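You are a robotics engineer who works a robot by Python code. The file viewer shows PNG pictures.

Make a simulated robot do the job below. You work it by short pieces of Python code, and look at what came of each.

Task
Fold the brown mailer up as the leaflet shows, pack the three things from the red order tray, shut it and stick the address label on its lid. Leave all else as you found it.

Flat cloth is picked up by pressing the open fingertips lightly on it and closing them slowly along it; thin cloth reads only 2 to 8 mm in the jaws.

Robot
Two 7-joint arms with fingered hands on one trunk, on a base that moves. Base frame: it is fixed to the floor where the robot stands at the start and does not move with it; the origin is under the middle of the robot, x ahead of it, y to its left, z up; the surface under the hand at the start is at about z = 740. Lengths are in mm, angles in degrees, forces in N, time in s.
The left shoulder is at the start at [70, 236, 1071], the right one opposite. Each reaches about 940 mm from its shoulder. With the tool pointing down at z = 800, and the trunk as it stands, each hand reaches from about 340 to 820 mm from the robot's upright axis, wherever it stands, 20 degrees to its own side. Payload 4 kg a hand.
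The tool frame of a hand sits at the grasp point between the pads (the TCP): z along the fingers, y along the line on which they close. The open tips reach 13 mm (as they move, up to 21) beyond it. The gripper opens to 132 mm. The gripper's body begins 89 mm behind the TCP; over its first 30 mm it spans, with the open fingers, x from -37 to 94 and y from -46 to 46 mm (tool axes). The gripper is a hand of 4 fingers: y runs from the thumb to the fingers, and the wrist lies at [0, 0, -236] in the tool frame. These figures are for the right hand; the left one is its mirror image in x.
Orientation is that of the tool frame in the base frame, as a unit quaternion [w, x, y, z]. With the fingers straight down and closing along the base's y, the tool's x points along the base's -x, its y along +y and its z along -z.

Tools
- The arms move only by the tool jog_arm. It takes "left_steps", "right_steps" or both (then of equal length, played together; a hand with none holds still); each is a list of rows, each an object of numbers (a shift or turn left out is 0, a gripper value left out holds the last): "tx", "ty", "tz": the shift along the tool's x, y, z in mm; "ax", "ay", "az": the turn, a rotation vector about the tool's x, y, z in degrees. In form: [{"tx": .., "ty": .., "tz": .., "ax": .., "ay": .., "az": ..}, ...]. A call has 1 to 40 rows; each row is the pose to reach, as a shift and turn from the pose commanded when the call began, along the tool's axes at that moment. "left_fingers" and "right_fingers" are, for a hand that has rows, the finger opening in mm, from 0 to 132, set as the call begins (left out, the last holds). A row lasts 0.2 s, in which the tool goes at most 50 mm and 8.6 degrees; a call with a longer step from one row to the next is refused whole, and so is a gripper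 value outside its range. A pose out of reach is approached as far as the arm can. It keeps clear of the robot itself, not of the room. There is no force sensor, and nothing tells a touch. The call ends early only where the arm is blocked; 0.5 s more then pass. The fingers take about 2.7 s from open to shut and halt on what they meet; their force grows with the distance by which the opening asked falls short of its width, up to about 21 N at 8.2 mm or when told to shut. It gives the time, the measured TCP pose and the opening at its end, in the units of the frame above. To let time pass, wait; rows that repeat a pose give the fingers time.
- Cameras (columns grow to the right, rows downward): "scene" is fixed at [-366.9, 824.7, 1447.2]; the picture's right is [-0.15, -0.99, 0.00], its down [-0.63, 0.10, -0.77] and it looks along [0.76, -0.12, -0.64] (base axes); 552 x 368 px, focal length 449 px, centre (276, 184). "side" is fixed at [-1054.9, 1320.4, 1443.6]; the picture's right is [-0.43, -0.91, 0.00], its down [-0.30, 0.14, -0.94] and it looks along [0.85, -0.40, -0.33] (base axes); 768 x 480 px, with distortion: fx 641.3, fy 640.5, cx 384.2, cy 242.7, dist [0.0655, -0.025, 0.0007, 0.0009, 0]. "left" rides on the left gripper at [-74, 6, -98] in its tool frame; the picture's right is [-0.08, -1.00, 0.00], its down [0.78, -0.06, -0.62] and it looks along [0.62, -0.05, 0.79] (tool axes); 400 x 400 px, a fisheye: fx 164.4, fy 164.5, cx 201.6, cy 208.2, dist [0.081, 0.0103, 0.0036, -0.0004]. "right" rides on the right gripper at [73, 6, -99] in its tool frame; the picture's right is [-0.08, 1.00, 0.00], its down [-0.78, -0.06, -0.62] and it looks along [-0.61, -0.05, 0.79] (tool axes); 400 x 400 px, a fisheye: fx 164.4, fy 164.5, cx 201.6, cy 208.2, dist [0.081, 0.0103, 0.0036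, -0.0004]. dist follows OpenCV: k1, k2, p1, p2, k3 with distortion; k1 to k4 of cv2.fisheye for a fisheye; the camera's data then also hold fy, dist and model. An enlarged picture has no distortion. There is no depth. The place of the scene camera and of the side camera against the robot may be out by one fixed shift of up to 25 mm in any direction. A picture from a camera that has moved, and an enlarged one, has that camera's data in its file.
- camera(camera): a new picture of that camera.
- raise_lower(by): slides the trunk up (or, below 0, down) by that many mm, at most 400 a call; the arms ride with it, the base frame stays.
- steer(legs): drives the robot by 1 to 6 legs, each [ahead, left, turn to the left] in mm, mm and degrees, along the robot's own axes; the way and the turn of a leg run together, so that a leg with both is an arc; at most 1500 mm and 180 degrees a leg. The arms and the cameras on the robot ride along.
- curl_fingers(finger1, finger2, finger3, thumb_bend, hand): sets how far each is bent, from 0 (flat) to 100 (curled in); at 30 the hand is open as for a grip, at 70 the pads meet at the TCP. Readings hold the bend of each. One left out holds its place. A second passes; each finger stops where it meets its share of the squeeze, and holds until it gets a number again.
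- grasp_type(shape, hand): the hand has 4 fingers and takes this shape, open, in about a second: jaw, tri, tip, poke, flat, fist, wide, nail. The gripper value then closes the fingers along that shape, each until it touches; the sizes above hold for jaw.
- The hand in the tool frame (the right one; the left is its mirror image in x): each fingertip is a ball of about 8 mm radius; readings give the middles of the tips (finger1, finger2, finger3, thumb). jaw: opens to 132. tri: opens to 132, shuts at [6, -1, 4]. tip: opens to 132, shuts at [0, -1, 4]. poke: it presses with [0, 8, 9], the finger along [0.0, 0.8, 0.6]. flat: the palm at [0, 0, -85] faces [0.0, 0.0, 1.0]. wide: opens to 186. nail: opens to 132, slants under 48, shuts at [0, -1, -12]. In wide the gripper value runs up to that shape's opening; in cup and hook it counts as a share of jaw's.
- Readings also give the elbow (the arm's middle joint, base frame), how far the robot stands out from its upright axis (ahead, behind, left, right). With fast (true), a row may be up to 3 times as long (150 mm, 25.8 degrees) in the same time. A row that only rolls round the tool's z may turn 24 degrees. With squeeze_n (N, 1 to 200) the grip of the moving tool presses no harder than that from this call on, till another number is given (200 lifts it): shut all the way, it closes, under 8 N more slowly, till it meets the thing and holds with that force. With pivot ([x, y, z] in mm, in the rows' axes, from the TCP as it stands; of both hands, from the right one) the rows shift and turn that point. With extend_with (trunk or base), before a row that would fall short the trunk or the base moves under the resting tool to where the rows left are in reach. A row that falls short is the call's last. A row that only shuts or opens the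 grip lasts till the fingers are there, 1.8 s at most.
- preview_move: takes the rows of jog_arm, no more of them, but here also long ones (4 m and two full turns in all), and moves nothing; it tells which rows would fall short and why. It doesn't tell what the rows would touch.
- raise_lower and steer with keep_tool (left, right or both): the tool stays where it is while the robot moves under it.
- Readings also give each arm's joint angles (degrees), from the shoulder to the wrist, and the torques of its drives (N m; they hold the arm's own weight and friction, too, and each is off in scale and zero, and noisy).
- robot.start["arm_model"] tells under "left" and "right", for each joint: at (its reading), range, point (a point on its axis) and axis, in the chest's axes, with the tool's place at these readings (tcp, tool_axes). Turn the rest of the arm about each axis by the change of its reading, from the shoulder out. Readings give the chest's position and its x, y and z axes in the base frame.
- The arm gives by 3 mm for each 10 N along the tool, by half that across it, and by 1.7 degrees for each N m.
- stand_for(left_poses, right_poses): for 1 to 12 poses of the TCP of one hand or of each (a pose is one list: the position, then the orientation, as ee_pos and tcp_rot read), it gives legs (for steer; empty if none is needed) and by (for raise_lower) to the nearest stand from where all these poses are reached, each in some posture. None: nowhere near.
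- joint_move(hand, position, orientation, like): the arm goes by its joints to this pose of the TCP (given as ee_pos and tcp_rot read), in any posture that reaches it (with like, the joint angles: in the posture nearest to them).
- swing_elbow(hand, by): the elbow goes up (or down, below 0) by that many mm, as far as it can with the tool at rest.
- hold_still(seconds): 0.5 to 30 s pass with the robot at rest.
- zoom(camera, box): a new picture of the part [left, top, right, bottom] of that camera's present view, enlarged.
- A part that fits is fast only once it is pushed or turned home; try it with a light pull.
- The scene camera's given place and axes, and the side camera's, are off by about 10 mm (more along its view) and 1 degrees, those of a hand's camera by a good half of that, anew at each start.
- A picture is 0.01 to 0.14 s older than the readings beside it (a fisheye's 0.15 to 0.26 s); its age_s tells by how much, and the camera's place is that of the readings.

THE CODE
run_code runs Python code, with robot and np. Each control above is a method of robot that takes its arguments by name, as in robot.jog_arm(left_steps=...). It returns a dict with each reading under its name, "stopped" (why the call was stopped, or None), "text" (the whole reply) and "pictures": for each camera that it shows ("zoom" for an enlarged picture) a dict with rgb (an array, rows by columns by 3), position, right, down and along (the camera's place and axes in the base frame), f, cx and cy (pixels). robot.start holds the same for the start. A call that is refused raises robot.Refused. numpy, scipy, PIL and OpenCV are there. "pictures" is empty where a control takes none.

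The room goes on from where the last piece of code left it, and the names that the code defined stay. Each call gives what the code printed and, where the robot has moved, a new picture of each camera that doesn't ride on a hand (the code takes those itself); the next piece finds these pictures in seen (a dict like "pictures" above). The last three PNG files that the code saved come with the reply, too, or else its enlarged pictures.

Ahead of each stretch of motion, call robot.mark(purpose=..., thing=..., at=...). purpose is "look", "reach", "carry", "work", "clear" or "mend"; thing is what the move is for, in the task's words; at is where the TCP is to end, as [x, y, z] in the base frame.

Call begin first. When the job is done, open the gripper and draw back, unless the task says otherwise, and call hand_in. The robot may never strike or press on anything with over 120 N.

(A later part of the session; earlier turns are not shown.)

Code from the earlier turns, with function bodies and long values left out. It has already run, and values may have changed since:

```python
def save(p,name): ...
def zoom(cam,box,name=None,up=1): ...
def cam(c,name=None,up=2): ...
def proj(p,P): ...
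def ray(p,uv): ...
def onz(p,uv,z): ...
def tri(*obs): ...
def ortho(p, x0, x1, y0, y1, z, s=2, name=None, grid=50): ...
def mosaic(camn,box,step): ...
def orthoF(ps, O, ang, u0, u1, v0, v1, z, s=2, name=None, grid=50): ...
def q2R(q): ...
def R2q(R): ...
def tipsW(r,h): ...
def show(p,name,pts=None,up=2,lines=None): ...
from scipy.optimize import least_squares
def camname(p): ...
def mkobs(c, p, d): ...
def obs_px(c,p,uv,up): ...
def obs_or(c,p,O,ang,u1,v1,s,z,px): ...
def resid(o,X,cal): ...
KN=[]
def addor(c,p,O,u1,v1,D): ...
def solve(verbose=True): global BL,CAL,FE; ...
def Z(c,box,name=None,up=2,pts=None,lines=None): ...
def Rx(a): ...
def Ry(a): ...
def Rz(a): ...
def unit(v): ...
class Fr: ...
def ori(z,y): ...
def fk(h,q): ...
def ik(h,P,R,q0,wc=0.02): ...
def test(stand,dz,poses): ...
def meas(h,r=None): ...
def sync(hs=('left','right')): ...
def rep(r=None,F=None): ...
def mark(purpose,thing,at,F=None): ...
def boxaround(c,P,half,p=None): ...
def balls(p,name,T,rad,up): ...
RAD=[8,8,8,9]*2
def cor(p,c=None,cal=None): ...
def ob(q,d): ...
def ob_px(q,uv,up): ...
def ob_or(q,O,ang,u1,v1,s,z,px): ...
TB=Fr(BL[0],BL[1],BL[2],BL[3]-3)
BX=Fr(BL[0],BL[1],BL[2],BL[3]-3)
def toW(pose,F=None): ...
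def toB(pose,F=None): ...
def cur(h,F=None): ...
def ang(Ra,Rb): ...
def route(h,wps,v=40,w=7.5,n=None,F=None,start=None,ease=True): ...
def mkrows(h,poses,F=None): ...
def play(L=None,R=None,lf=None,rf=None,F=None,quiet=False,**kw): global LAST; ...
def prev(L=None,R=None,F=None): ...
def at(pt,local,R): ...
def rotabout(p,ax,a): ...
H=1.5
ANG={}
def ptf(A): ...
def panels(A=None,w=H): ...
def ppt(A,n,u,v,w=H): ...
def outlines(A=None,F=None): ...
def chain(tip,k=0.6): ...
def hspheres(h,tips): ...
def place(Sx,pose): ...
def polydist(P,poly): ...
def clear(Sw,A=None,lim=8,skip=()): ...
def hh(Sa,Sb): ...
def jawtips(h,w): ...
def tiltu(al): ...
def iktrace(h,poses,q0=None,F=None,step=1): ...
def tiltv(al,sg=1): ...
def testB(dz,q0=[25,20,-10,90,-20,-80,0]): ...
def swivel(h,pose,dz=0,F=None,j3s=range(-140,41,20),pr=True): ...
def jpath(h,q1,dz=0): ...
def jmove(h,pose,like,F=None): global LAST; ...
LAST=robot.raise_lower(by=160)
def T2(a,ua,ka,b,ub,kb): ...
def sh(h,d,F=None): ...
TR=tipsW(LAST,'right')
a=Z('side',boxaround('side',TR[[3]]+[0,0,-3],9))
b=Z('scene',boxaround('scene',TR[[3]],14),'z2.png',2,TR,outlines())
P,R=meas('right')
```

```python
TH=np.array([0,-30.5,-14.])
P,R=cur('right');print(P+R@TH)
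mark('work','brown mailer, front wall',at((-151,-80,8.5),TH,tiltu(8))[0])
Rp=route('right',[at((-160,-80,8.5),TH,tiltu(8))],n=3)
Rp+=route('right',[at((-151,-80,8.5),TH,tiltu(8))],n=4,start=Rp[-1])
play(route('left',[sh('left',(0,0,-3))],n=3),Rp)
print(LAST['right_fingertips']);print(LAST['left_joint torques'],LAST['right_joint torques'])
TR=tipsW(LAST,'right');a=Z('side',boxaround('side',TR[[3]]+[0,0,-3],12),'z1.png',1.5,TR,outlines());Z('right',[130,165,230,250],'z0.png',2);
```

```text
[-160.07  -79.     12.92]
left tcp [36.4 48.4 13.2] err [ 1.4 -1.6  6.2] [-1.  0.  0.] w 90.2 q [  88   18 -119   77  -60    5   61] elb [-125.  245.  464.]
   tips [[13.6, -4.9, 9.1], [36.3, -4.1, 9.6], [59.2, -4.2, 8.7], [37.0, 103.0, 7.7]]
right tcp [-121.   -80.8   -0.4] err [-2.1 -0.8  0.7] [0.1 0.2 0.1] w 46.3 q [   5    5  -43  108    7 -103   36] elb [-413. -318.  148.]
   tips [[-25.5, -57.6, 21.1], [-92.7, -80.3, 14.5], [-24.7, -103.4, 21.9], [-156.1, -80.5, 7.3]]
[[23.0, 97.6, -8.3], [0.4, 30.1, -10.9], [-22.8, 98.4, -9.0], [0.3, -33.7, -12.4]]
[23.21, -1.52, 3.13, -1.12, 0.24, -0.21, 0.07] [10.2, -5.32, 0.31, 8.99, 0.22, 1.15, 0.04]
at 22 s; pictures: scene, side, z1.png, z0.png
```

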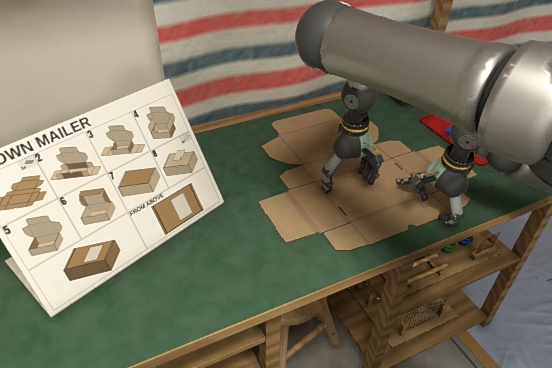

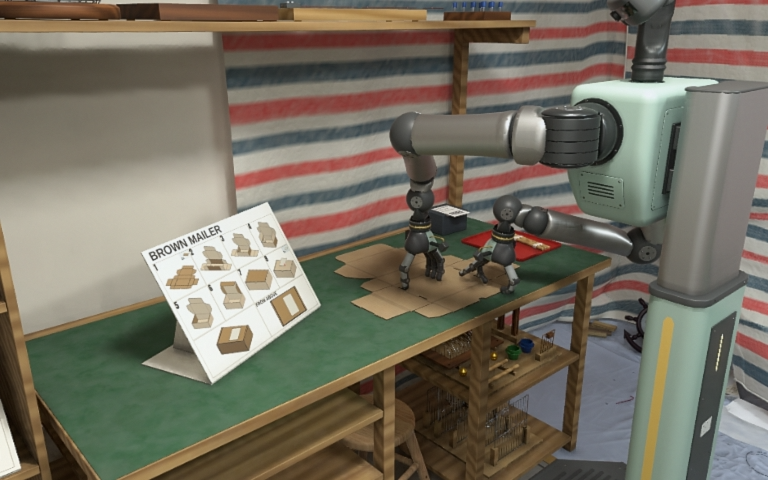

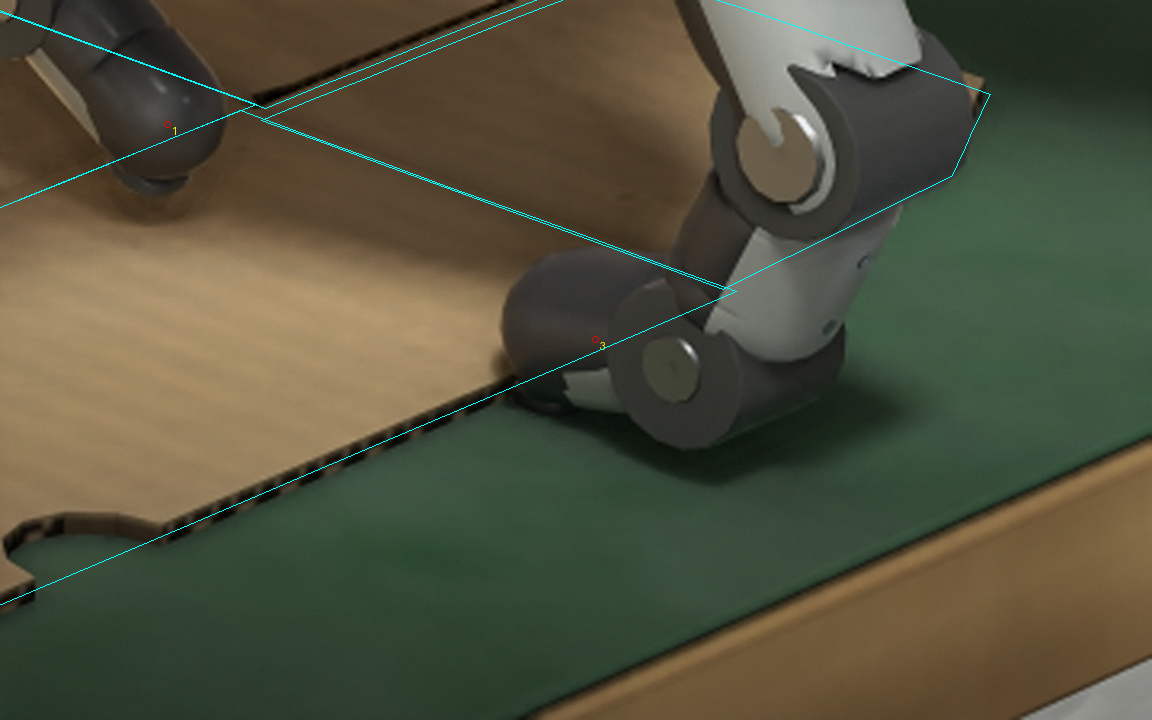

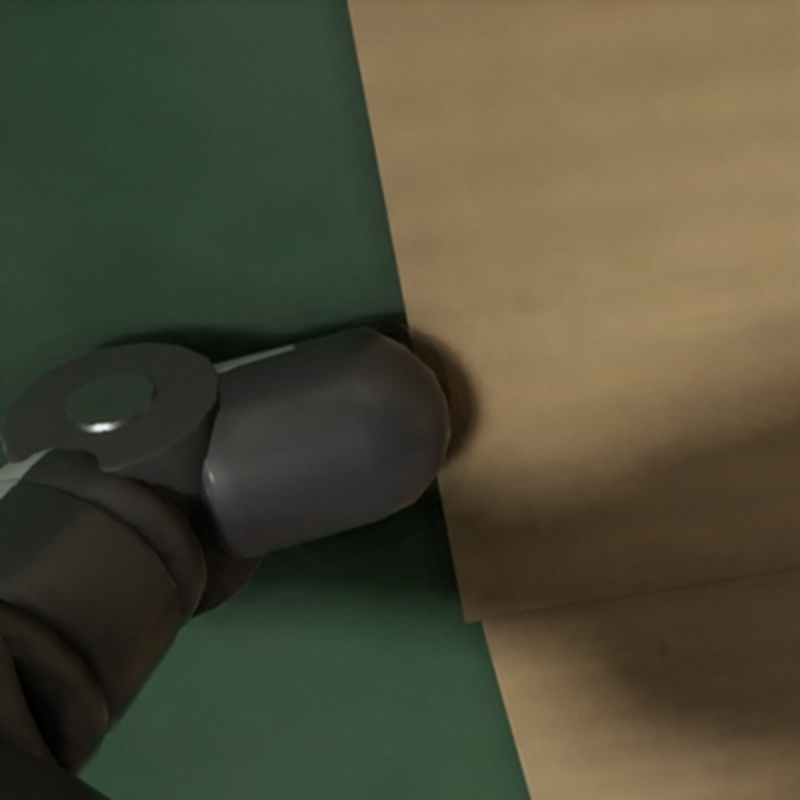

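```python
def arcF(ph,r,off):  # point at radius r, 'off' above the wall's mid plane, wall angle ph
    return ppt({'front':ph},'front',-76-r,-80,H+off)
Rp=[at(arcF(ph,75-ph/30*1.0,7-ph/30*2),TH,tiltu(8+ph/30*6)) for ph in (2,6,12,19,26,30)]
mark('work','brown mailer, front wall',Rp[-1][0])
play(None,Rp)
print(LAST['left_joint torques'],LAST['right_joint torques'])
TR=tipsW(LAST,'right');a=Z('side',boxaround('side',TR[[3]]+[0,0,-3],40),'z1.png',1.5,TR,outlines({'front':30}));cam('right','z0.png');
```

```text
left tcp [37.5 49.3 14. ] err [ 2.5 -0.7  7. ] [-0.9 -0.1 -0.1] w 90.6 q [  88   18 -119   78  -60    4   61] elb [-126.  247.  461.]
   tips [[14.6, -4.0, 9.8], [37.1, -4.7, 10.3], [59.6, -5.6, 10.3], [37.6, 104.4, 10.1]]
right tcp [-104.3  -80.6   36.3] err [ 0.3 -0.6 -0.3] [ 0.1 -0.1 -0. ] w 42.0 q [   9    8  -47  114    7 -104   40] elb [-391. -335.  152.]
   tips [[-8.0, -57.9, 73.9], [-77.8, -80.2, 54.2], [-11.1, -103.5, 68.9], [-136.8, -81.1, 40.9]]
[22.24, -1.03, 2.77, -0.7, -0.43, 0.11, -0.09] [8.74, -2.89, 1.21, 7.74, 0.31, 0.28, -0.01]
at 24 s; pictures: scene, side, z1.png, z0.png
```

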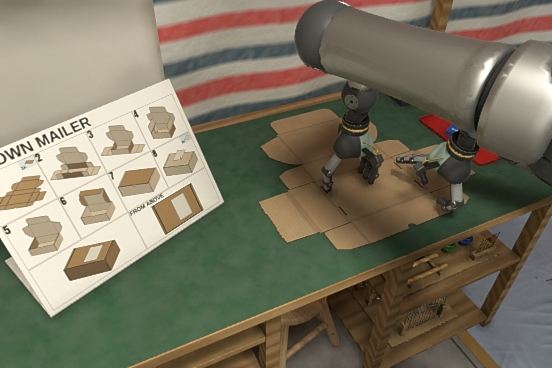

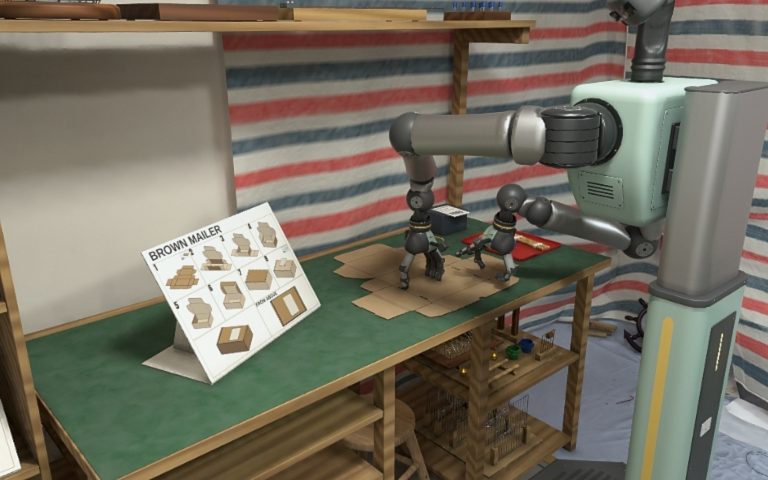

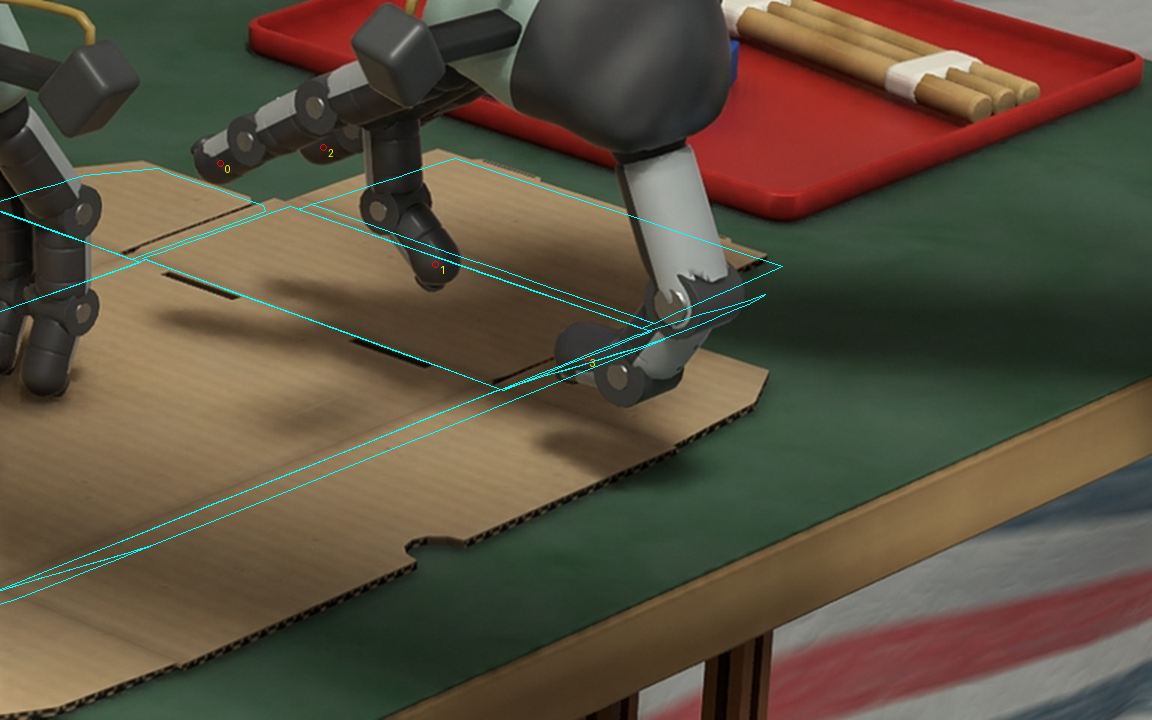

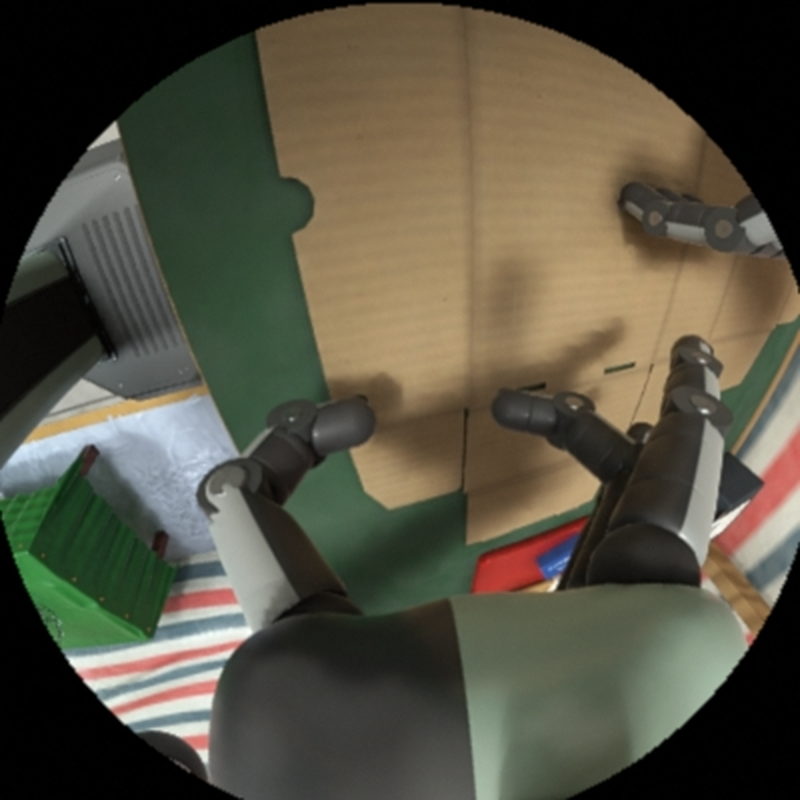

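```python
a=Z('side',[385,280,470,325],'z0.png',1.5,None,outlines());b=Z('scene',[315,195,420,260],'z1.png',2,None,outlines())
c=Z('scene',[255,105,400,245],'z2.png',2,None,outlines())
```

```text
at 24 s; pictures: z0.png, z1.png, z2.png
```

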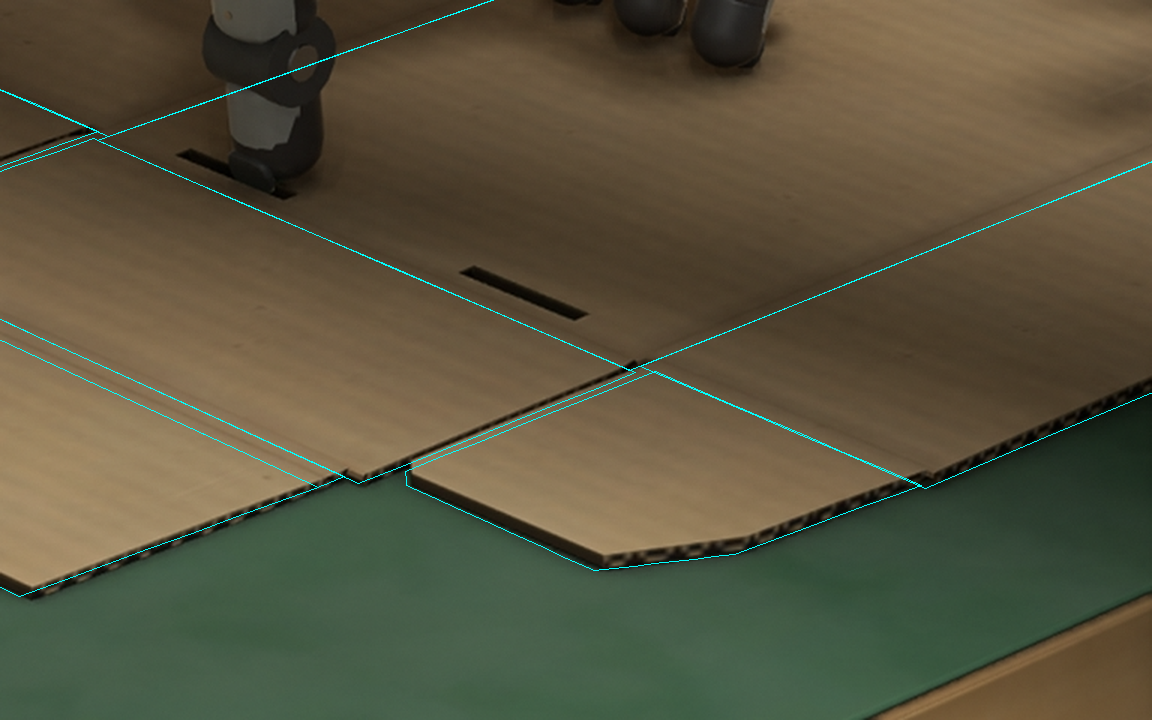

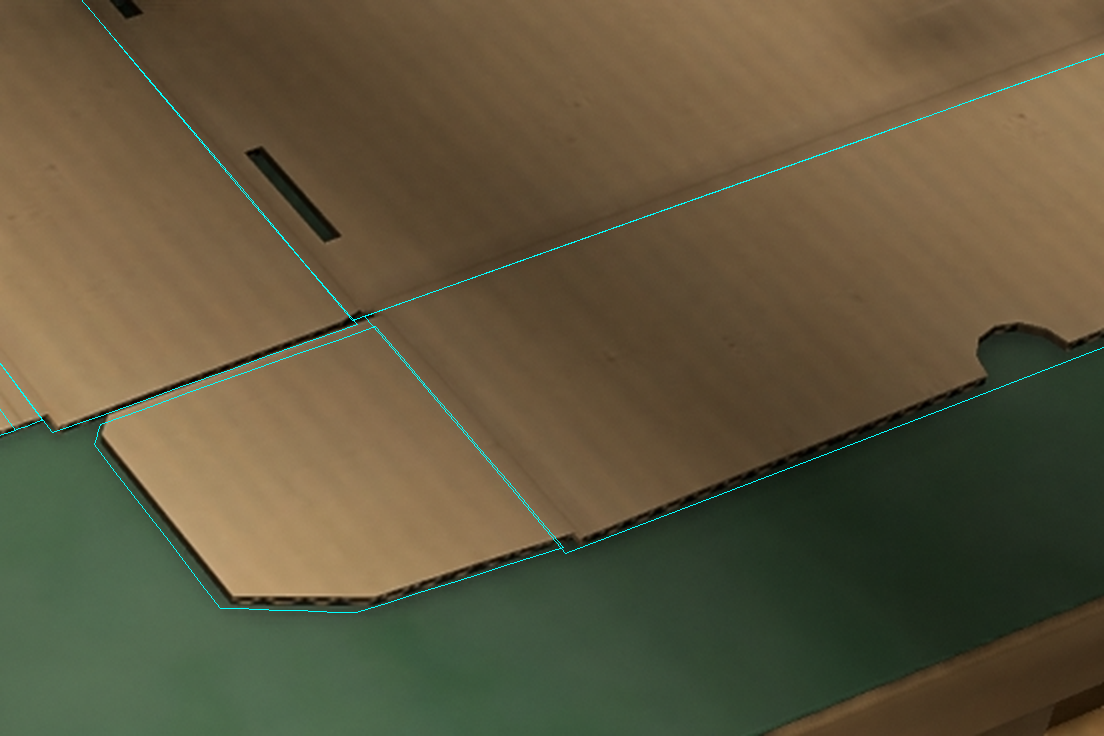

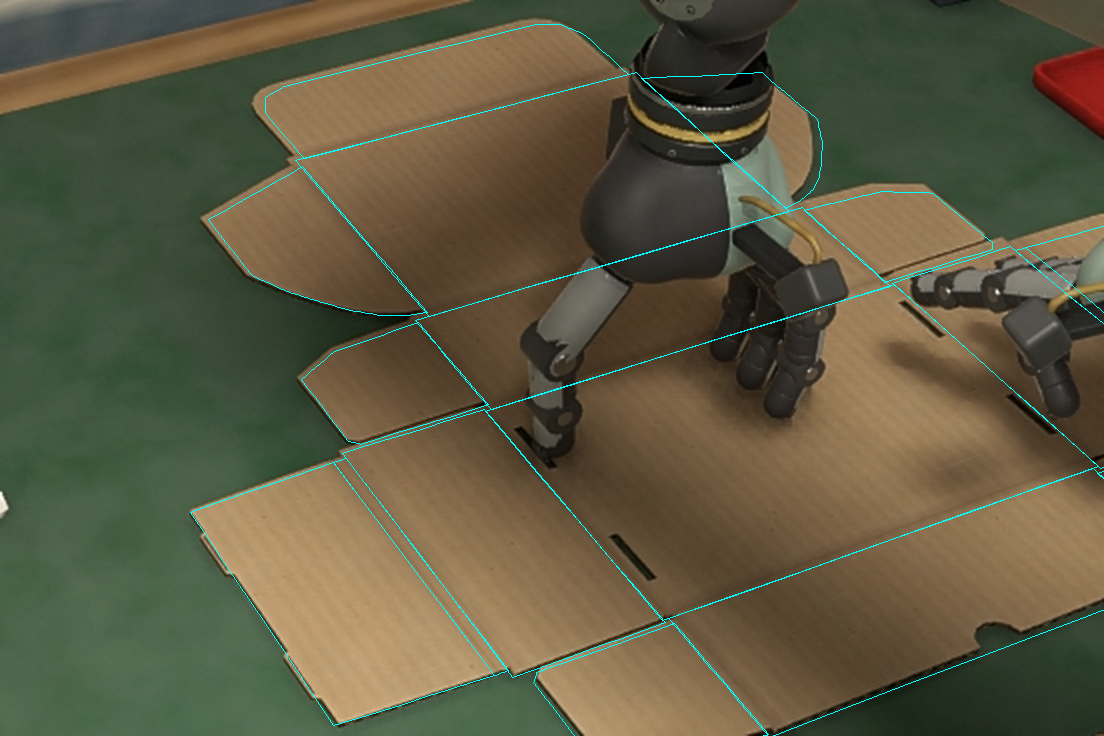

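```python
def fit(obs,free=(),pose=True,A=None,apply=True,tilt=False):
    global BX
    A=dict(ANG if A is None else A)
    def un(x):
        F=Fr(BX.o[0]+x[0],BX.o[1]+x[1],BX.a+x[2],TB.o[2]+(x[3] if tilt else 0));a=dict(A);a.update({n:x[6+i] for i,n in enumerate(free)})
        if tilt: F.R=F.R@Rx(x[4])@Ry(x[5])
        return F,a
    def f(x):
        F,a=un(x);T=ptf(a);r=[x[:3]*(0.01 if pose else 100),x[3:6]*.05,(x[6:]-[A.get(n,0) for n in free])*.005]
        for p,uv,up,n,loc in obs:
            o,d=ray(p,(uv[0]/up-.5,uv[1]/up-.5));e=F.w((T[n]@np.r_[loc,1])[:3])-o;r.append(e-d*(e@d))
        return np.concatenate(r)
    s=least_squares(f,np.r_[np.zeros(6),[A.get(n,0) for n in free]]);F,a=un(s.x)
    print('res',np.linalg.norm(s.fun[6+len(free):].reshape(-1,3),axis=1).round(1));print('box in table frame',TB.b(F.o).round(1),round(F.a-TB.a,2),s.x[4:6].round(1) if tilt else '',{n:round(float(a[n]),1) for n in free})
    if apply: BX=F;ANG.update(a)
    return F,a
SL={'FL':(-40.3,111.2,3),'BL':(40.3,111.2,3),'FR':(-40.3,-111.2,3),'BR':(40.3,-111.2,3)}
fit([(c,(633,557),2,'base',SL['FL']),(c,(1032,414),2,'base',SL['FR']),(c,(923,318),2,'base',SL['BR']),(c,(191,511),2,'innerL',(70.3,271.4,3)),(c,(336,720),2,'innerL',(-70.3,271.4,3)),(c,(202,216),2,'dustL',(270,172,3)),(b,(293,194),2,'base',SL['FL']),(b,(579,538),2,'front',(-150,115,3)),(a,(932,473),1.5,'front',(-150,115,3)),(a,(523,292),1.5,'base',SL['FL'])],['front']);
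pr=Z('right',[130,165,270,260]);pl=Z('left',[90,130,300,240])
TR=tipsW(LAST,'right');TL=tipsW(LAST,'left')
balls(pr,'z0.png',TR,RAD,2);balls(pl,'z1.png',TL,RAD,2)
orthoF([Z('right',[100,20,260,180]),Z('right',[150,130,330,300])],BX.o,BX.a,-170,100,-200,100,BX.o[2]+3,3,'z2.png');
```

```text
res [0.3 0.1 0.5 0.6 1.5 0.9 0.5 0.8 0.4 0.2]
box in table frame [ 3.8 -1.2  0. ] 0.85  {'front': -0.2}
at 24 s; pictures: z0.png, z1.png, z2.png
```

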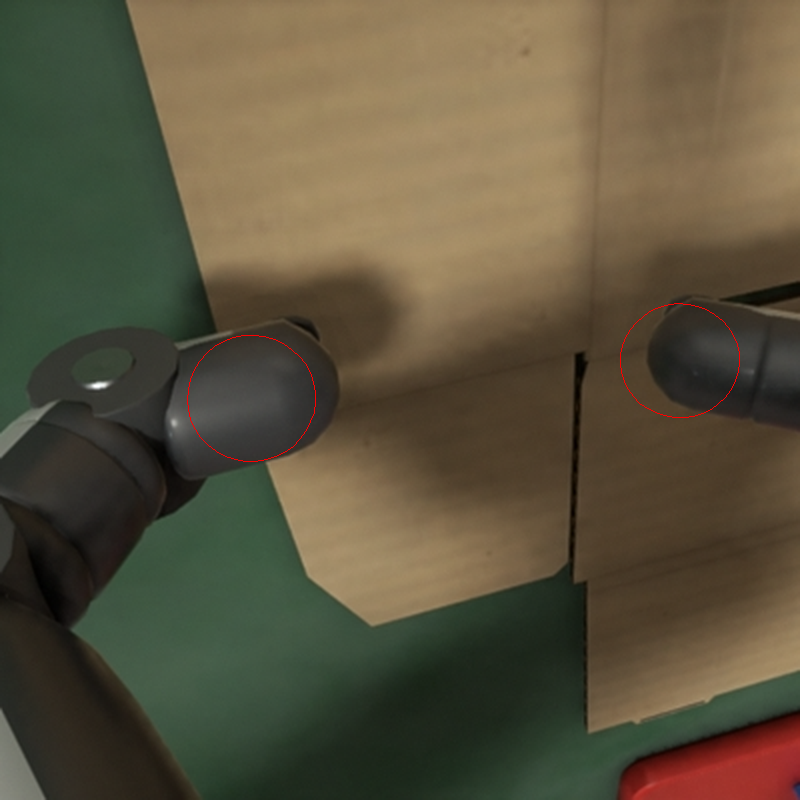

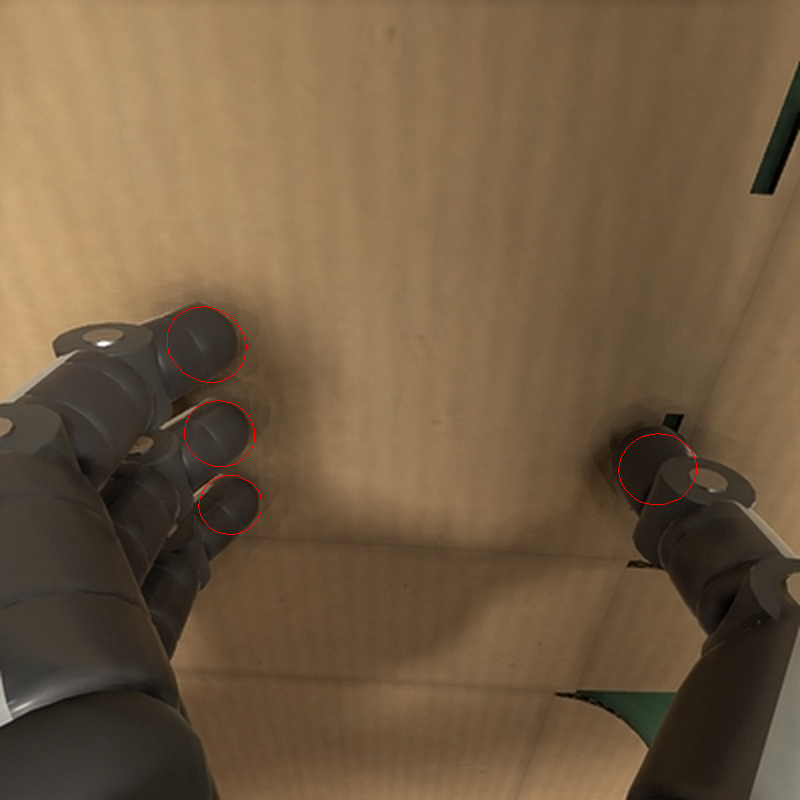

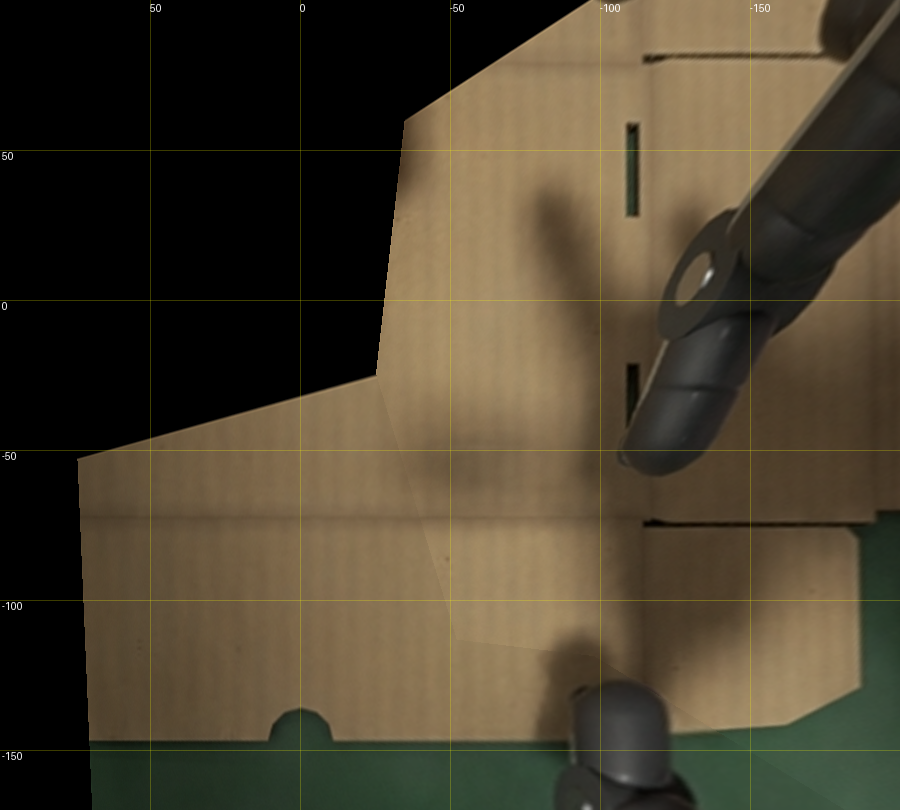

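```python
KN.append((ob_px(pr,(705,358),2),TR[1],1.0))
for i,d in ((0,(-8,-3)),(1,(-6,-2)),(2,(-3,-2))): KN.append((ob_px(pl,(proj(pl,TL[i])[0]+.5)*2+d,2),TL[i],1.0))
for px,loc in (((632.5,169.5),SL['BR']),((860,688),(-132.7,-186.2,3)),((269,741),(-150,10.7,3)),((333,741),(-150,-10.7,3)),((644,524),(-77.6,-114.5,3))):
    KN.append((ob_or(pr,BX.o,BX.a,100,100,3,BX.o[2]+3,px),BX.w(loc),0.8))
old=BL.copy();solve();dl=BL-old;print(dl)
TB=Fr(BL[0],BL[1],BL[2],BL[3]-3);BX=Fr(BX.o[0]+dl[0],BX.o[1]+dl[1],BX.a+dl[2],BL[3]-3);ANG['front']=0
rep()
```

```text
{'scene': array([-11.37,   2.49,  -9.56,  -0.43,   0.89,  -0.48]), 'side': array([-3.48, -6.93, 14.09,  0.13, -0.07,  0.05]), 'left': array([-0.46,  7.5 , -4.22,  0.84, -0.12, -0.06]), 'right': array([-10.94,   3.39,  -8.25,   0.18,   0.75,   0.14])}
blank [405.59 462.46  16.71 744.95] sd [0.5  0.34 0.04 0.44]
{'slotB': array([ 40.34, 111.17]), 'slotF': array([-40.34, 111.28]), 'wingB': array([ 70.26, 271.51]), 'wingF': array([-70.35, 271.57]), 'dust': array([270.17, 172.04]), 'lid': array([300.36, 107.1 ]), 'fw': array([-150.  ,  114.97]), 'earB': array([132.77, 186.28]), 'earF': array([-132.77,  186.36]), 'swB': array([ 77.33, 192.49]), 'swF': array([-77.45, 192.51])}
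known res [0.9, 1.0, 0.9, 1.6, 0.7, 1.0, 0.9, 1.8, 0.3, 0.9, 0.6, 0.2, 0.8, 0.7, 0.7, 0.7, 0.8, 1.1, 0.2, 0.2, 0.5, 0.8, 0.4, 0.4, 0.4, 0.3, 1.1, 0.7, 0.7, 1.0, 0.3, 1.2, 1.6, 1.4, 0.4]
rms 0.48113856652126996
[ 1.25 -1.18 -0.06 -0.52]
left tcp [33.5 51.5 14.5] err [ 2.4 -0.8  7. ] [-0.9 -0.1 -0.1] w 90.6 q [  88   18 -119   78  -60    4   61] elb [-127.  252.  461.]
   tips [[9.9, -1.4, 10.3], [32.4, -2.5, 10.8], [54.9, -3.6, 10.8], [34.5, 106.6, 10.6]]
right tcp [-110.   -76.4   36.8] err [ 0.3 -0.6 -0.3] [ 0.1 -0.1 -0. ] w 42.0 q [   9    8  -47  114    7 -104   40] elb [-400. -327.  152.]
   tips [[-13.3, -55.0, 74.5], [-83.5, -76.4, 54.7], [-17.1, -100.6, 69.4], [-142.5, -76.4, 41.4]]
at 24 s; pictures: none, as the robot has not moved
```

```python
mark('mend','brown mailer, front wall',at((-146,-50,9.5),TH,tiltu(14))[0])
Rp=route('right',[at((-158,-60,25),TH,tiltu(14)),at((-163,-50,9.5),TH,tiltu(14))],v=15)
Rp+=route('right',[at((-146,-50,9.5),TH,tiltu(14))],n=4,start=Rp[-1])
play(route('left',[sh('left',(0,0,-5))],n=3),Rp)
print(LAST['right_fingertips']);print(LAST['left_joint torques'],LAST['right_joint torques'])
TR=tipsW(LAST,'right');a=Z('side',boxaround('side',TR[[3]]+[0,0,-3],12),'z1.png',1.5,TR,outlines());Z('right',[130,165,230,250],'z0.png',2);
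```

```text
left tcp [35.  50.3 14.3] err [ 3.9 -2.  11.8] [-1.4 -0.1  0.1] w 90.0 q [  88   18 -119   77  -59    5   60] elb [-129.  247.  464.]
   tips [[11.6, -2.8, 10.5], [33.7, -2.7, 10.1], [57.4, -3.2, 11.6], [35.7, 104.0, 8.9]]
right tcp [-117.1  -50.5    5. ] err [-4.  -0.5  1.8] [-0.   0.6  0.3] w 46.7 q [   9    7  -50  108    7 -100   42] elb [-398. -318.  153.]
   tips [[-21.0, -26.8, 40.1], [-90.3, -50.0, 22.6], [-23.6, -73.0, 35.1], [-155.4, -50.8, 7.2]]
[[23.2, 101.7, -11.8], [0.4, 30.1, -10.9], [-23.0, 97.8, -7.6], [-0.1, -36.8, -11.0]]
[14.66, -0.86, 1.14, 1.71, -0.4, 0.25, -0.06] [12.93, -4.51, 4.14, 8.08, 0.56, 2.63, 0.13]
at 26 s; pictures: scene, side, z1.png, z0.png
```

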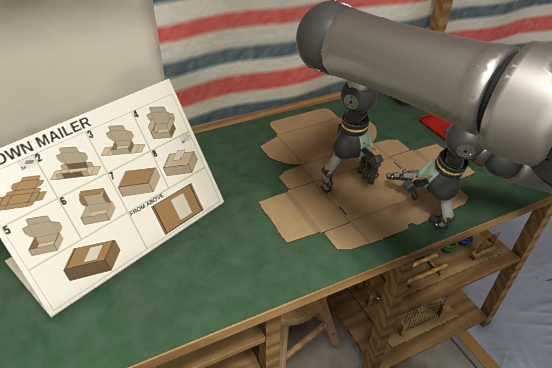

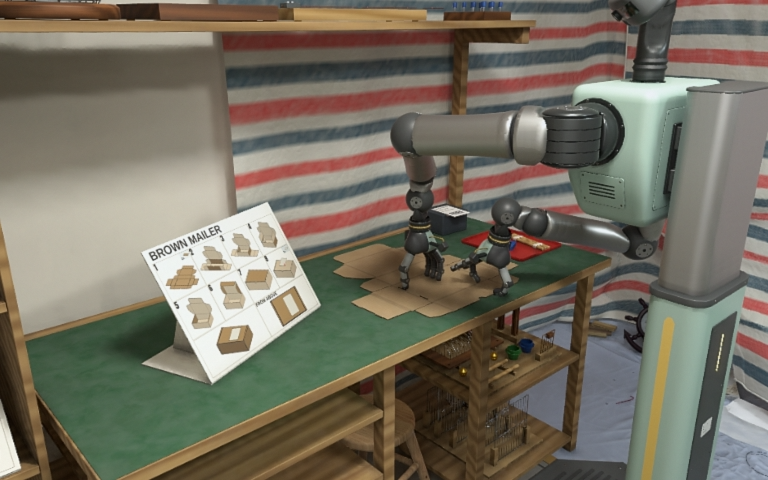

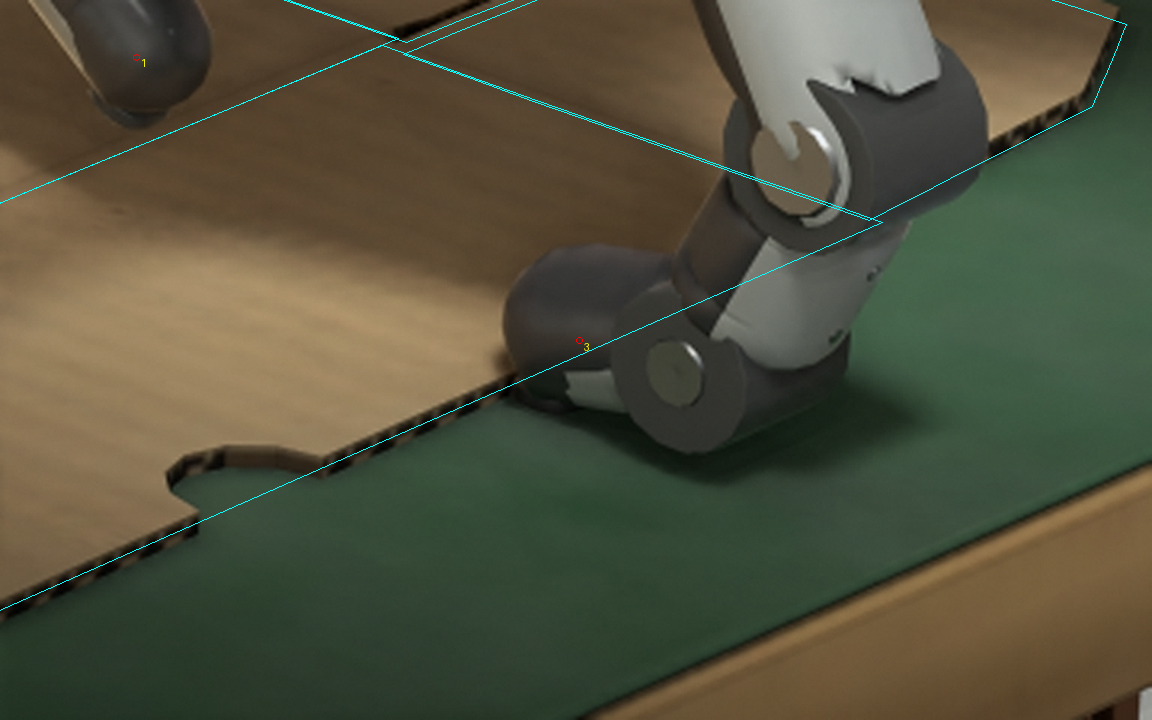

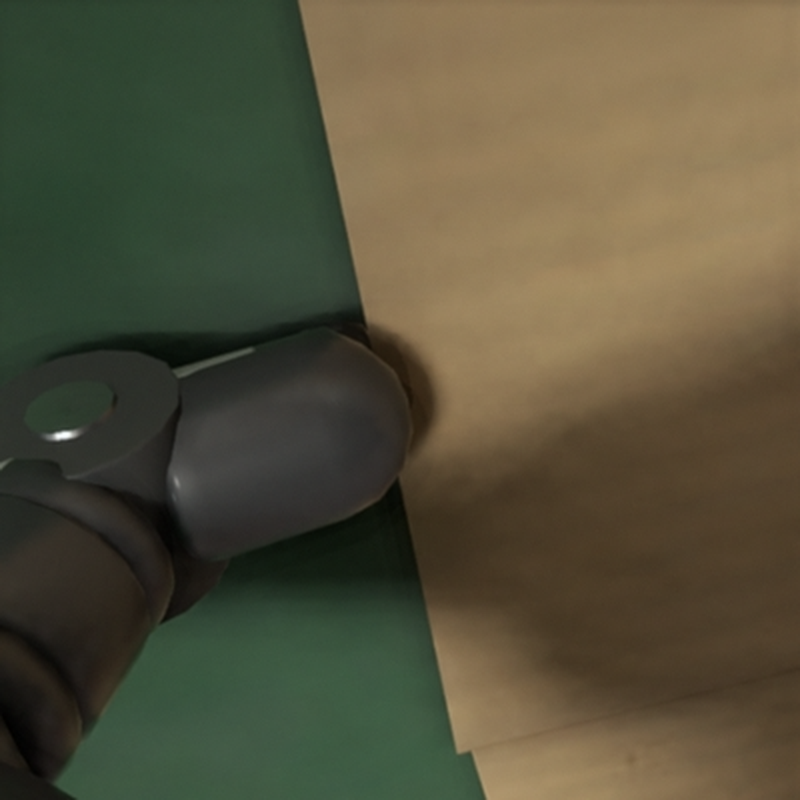

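```python
Rp=[at((u,-50,w),TH,tiltu(14)) for u,w in ((-145,12),(-144,15.5),(-143,19.5),(-142,23))]
mark('work','brown mailer, front wall',Rp[-1][0])
play(None,Rp)
print(LAST['right_fingertips']);print(LAST['left_joint torques'],LAST['right_joint torques'])
TR=tipsW(LAST,'right');a=Z('side',boxaround('side',TR[[3]]+[0,0,-3],20),'z1.png',1.5,TR,outlines());Z('right',[130,165,230,250],'z0.png',2);
```

```text
left tcp [34.7 49.2 13.5] err [ 3.6 -3.  11. ] [-1.3 -0.4  0.4] w 90.0 q [  88   19 -119   77  -59    4   61] elb [-128.  250.  461.]
   tips [[11.2, -4.9, 9.8], [33.6, -3.8, 9.2], [57.3, -3.0, 9.5], [35.1, 102.9, 8.2]]
right tcp [-109.   -50.5   17.6] err [ 0.1 -0.5  0.9] [0.1 0.1 0.1] w 41.9 q [  10    6  -50  108    7 -101   42] elb [-393. -313.  155.]
   tips [[-13.1, -27.2, 53.6], [-82.4, -50.1, 35.5], [-15.8, -73.4, 48.5], [-142.4, -50.5, 23.2]]
[[23.2, 101.7, -11.8], [0.4, 30.1, -10.9], [-23.0, 97.8, -7.6], [0.0, -31.1, -13.4]]
[12.98, -1.69, 0.54, 1.36, -0.84, 0.59, -0.19] [8.8, -5.87, 1.45, 8.16, 0.22, 0.33, 0.15]
at 28 s; pictures: scene, side, z1.png, z0.png
```

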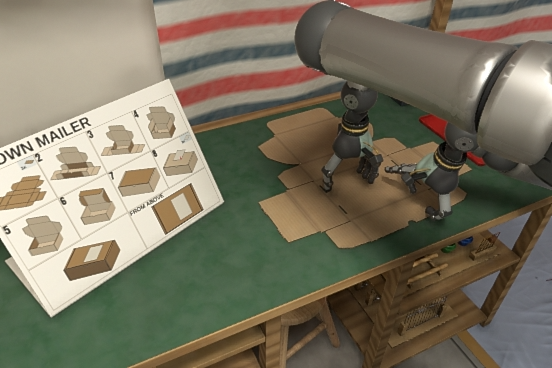

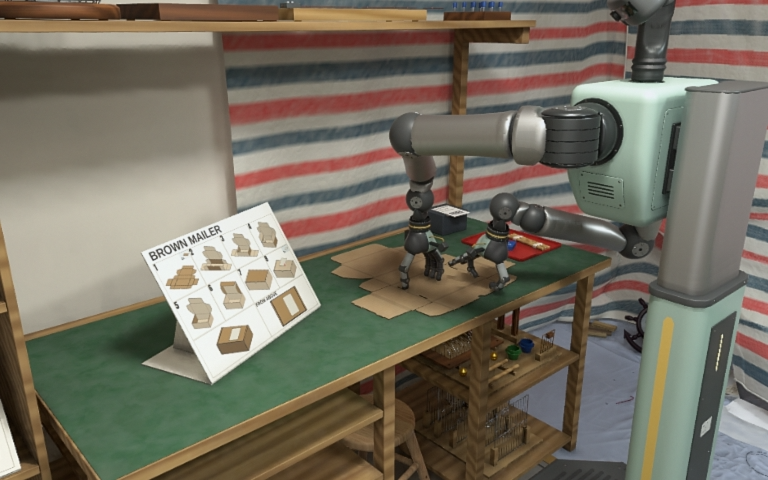

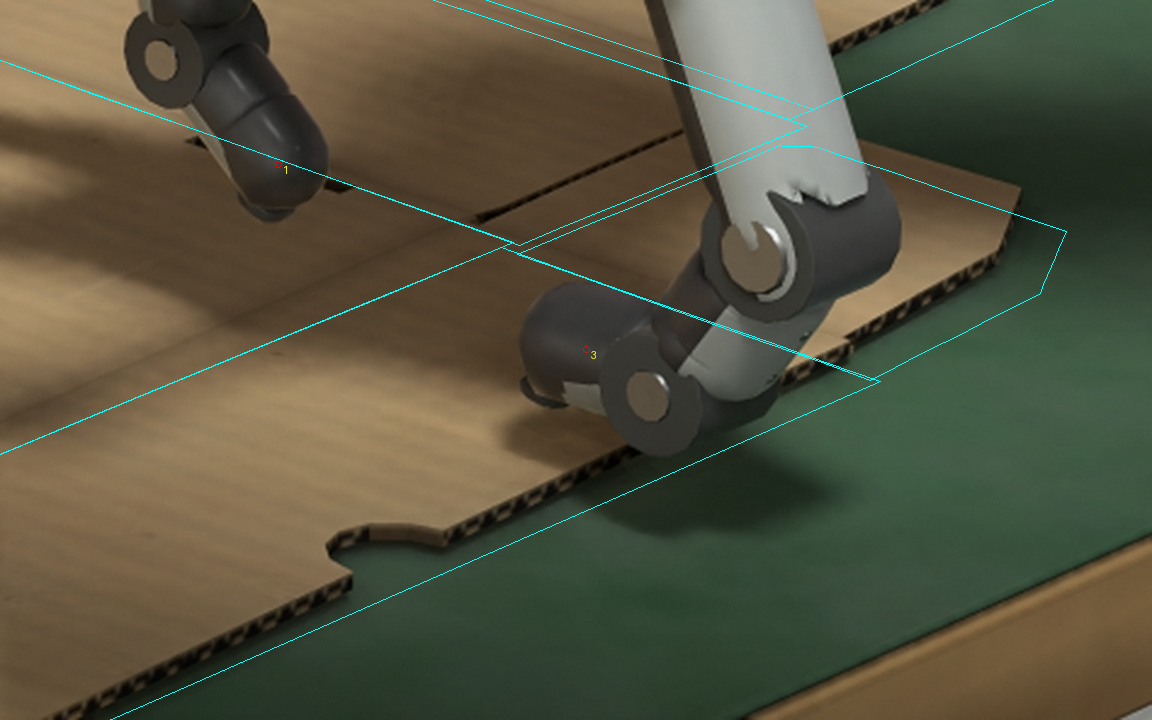

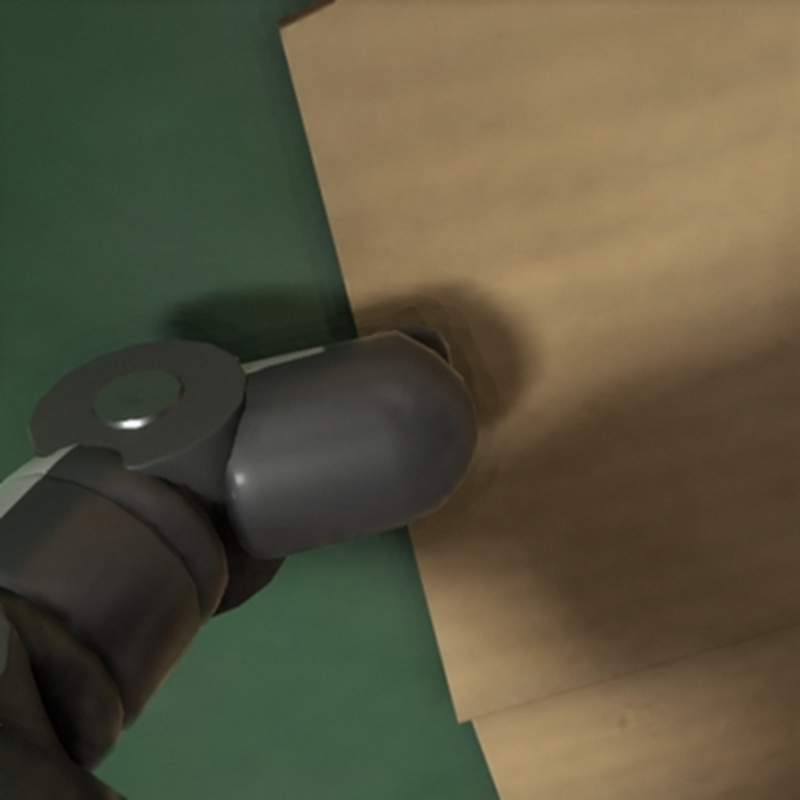

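```python
c=Z('scene',[255,105,470,255],'z2.png',2,None,outlines());a=Z('side',[345,275,470,325],'z0.png',1.5,None,outlines())
```

```text
at 28 s; pictures: z2.png, z0.png
```

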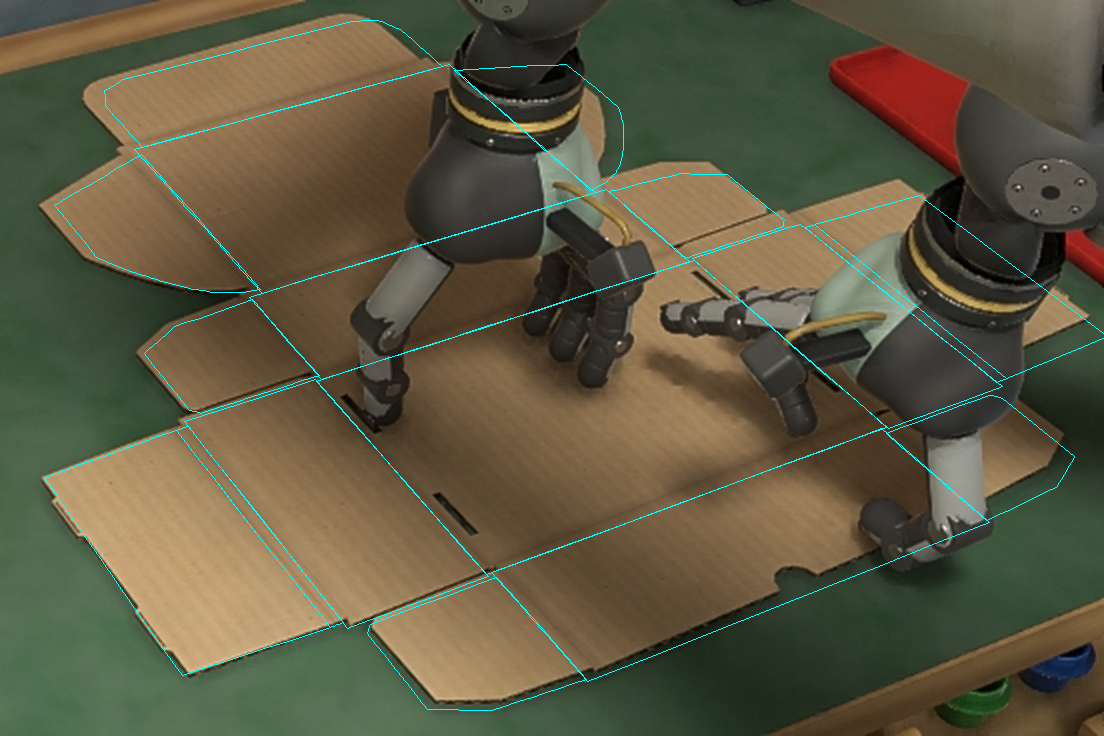

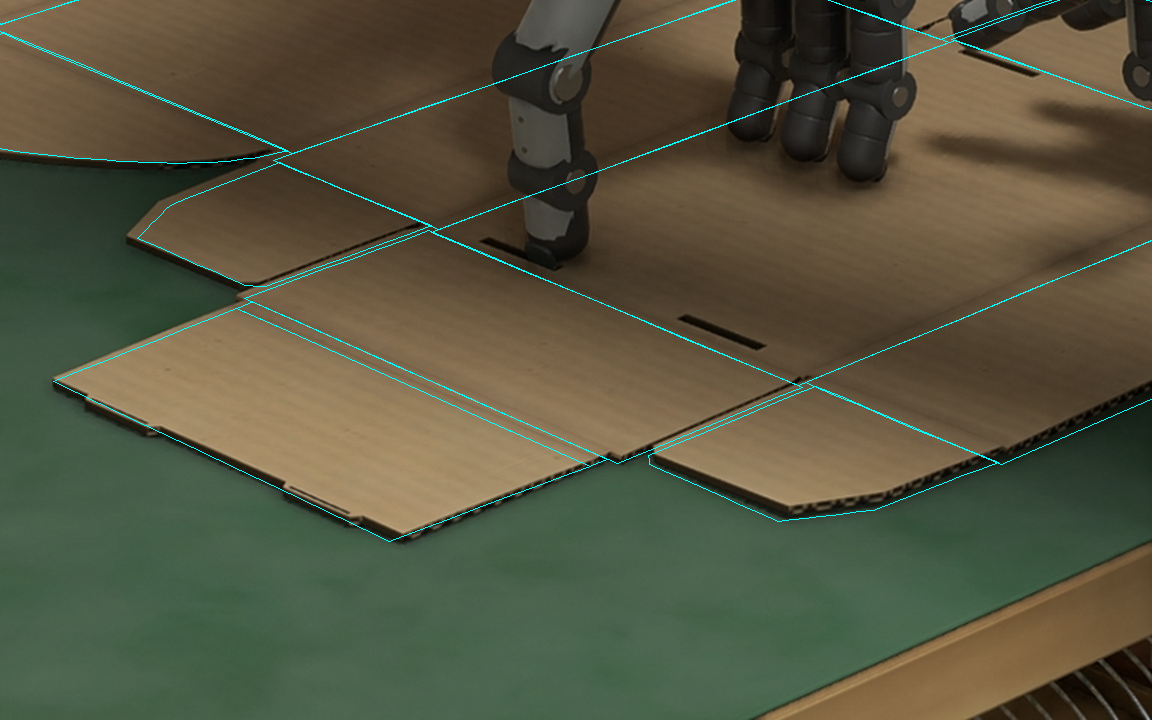

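```python
fit([(c,(455,514),2,'base',SL['FL']),(c,(42,477),2,'innerL',(70.3,271.4,3)),(c,(189,673),2,'innerL',(-70.3,271.4,3)),(c,(39,205),2,'dustL',(270,172,3)),(c,(899,180),2,'innerR',(70.3,-271.4,3)),(c,(1089,315),2,'innerR',(-70.3,-271.4,3)),(c,(1063,434),2,'earFR',(-132.8,-186.3,3)),(c,(437,699),2,'earFL',(-132.8,186.3,3)),(c,(597,668),2,'front',(-150,115,3)),(a,(1005,449),1.5,'front',(-150,115,3)),(a,(722,332),1.5,'base',SL['FL']),(a,(1001,63),1.5,'base',SL['BR']),(a,(53,377),1.5,'innerL',(70.3,271.4,3)),(a,(402,533),1.5,'innerL',(-70.3,271.4,3)),(a,(791,506),1.5,'earFL',(-132.8,186.3,3))],['front']);
rep()
```

```text
res [0.6 0.8 0.7 0.8 0.5 0.4 0.4 0.5 1.  0.6 0.4 1.  0.8 0.4 0.9]
box in table frame [10.9 -1.9  0. ] 2.69  {'front': 0.7}
left tcp [29.2 49.2 13.5] err [ 3.5 -3.2 11. ] [-1.3 -0.3  0.4] w 90.0 q [  88   19 -119   77  -59    4   61] elb [-127.  255.  461.]
   tips [[4.0, -4.2, 9.8], [26.3, -3.8, 9.2], [50.0, -3.7, 9.5], [31.3, 102.8, 8.2]]
right tcp [-117.6  -45.9   17.6] err [ 0.  -0.5  0.9] [0.1 0.1 0.1] w 41.9 q [  10    6  -50  108    7 -101   42] elb [-410. -299.  155.]
   tips [[-21.1, -25.7, 53.6], [-91.0, -46.3, 35.5], [-25.3, -71.8, 48.5], [-151.0, -44.8, 23.2]]
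at 28 s; pictures: none, as the robot has not moved
```

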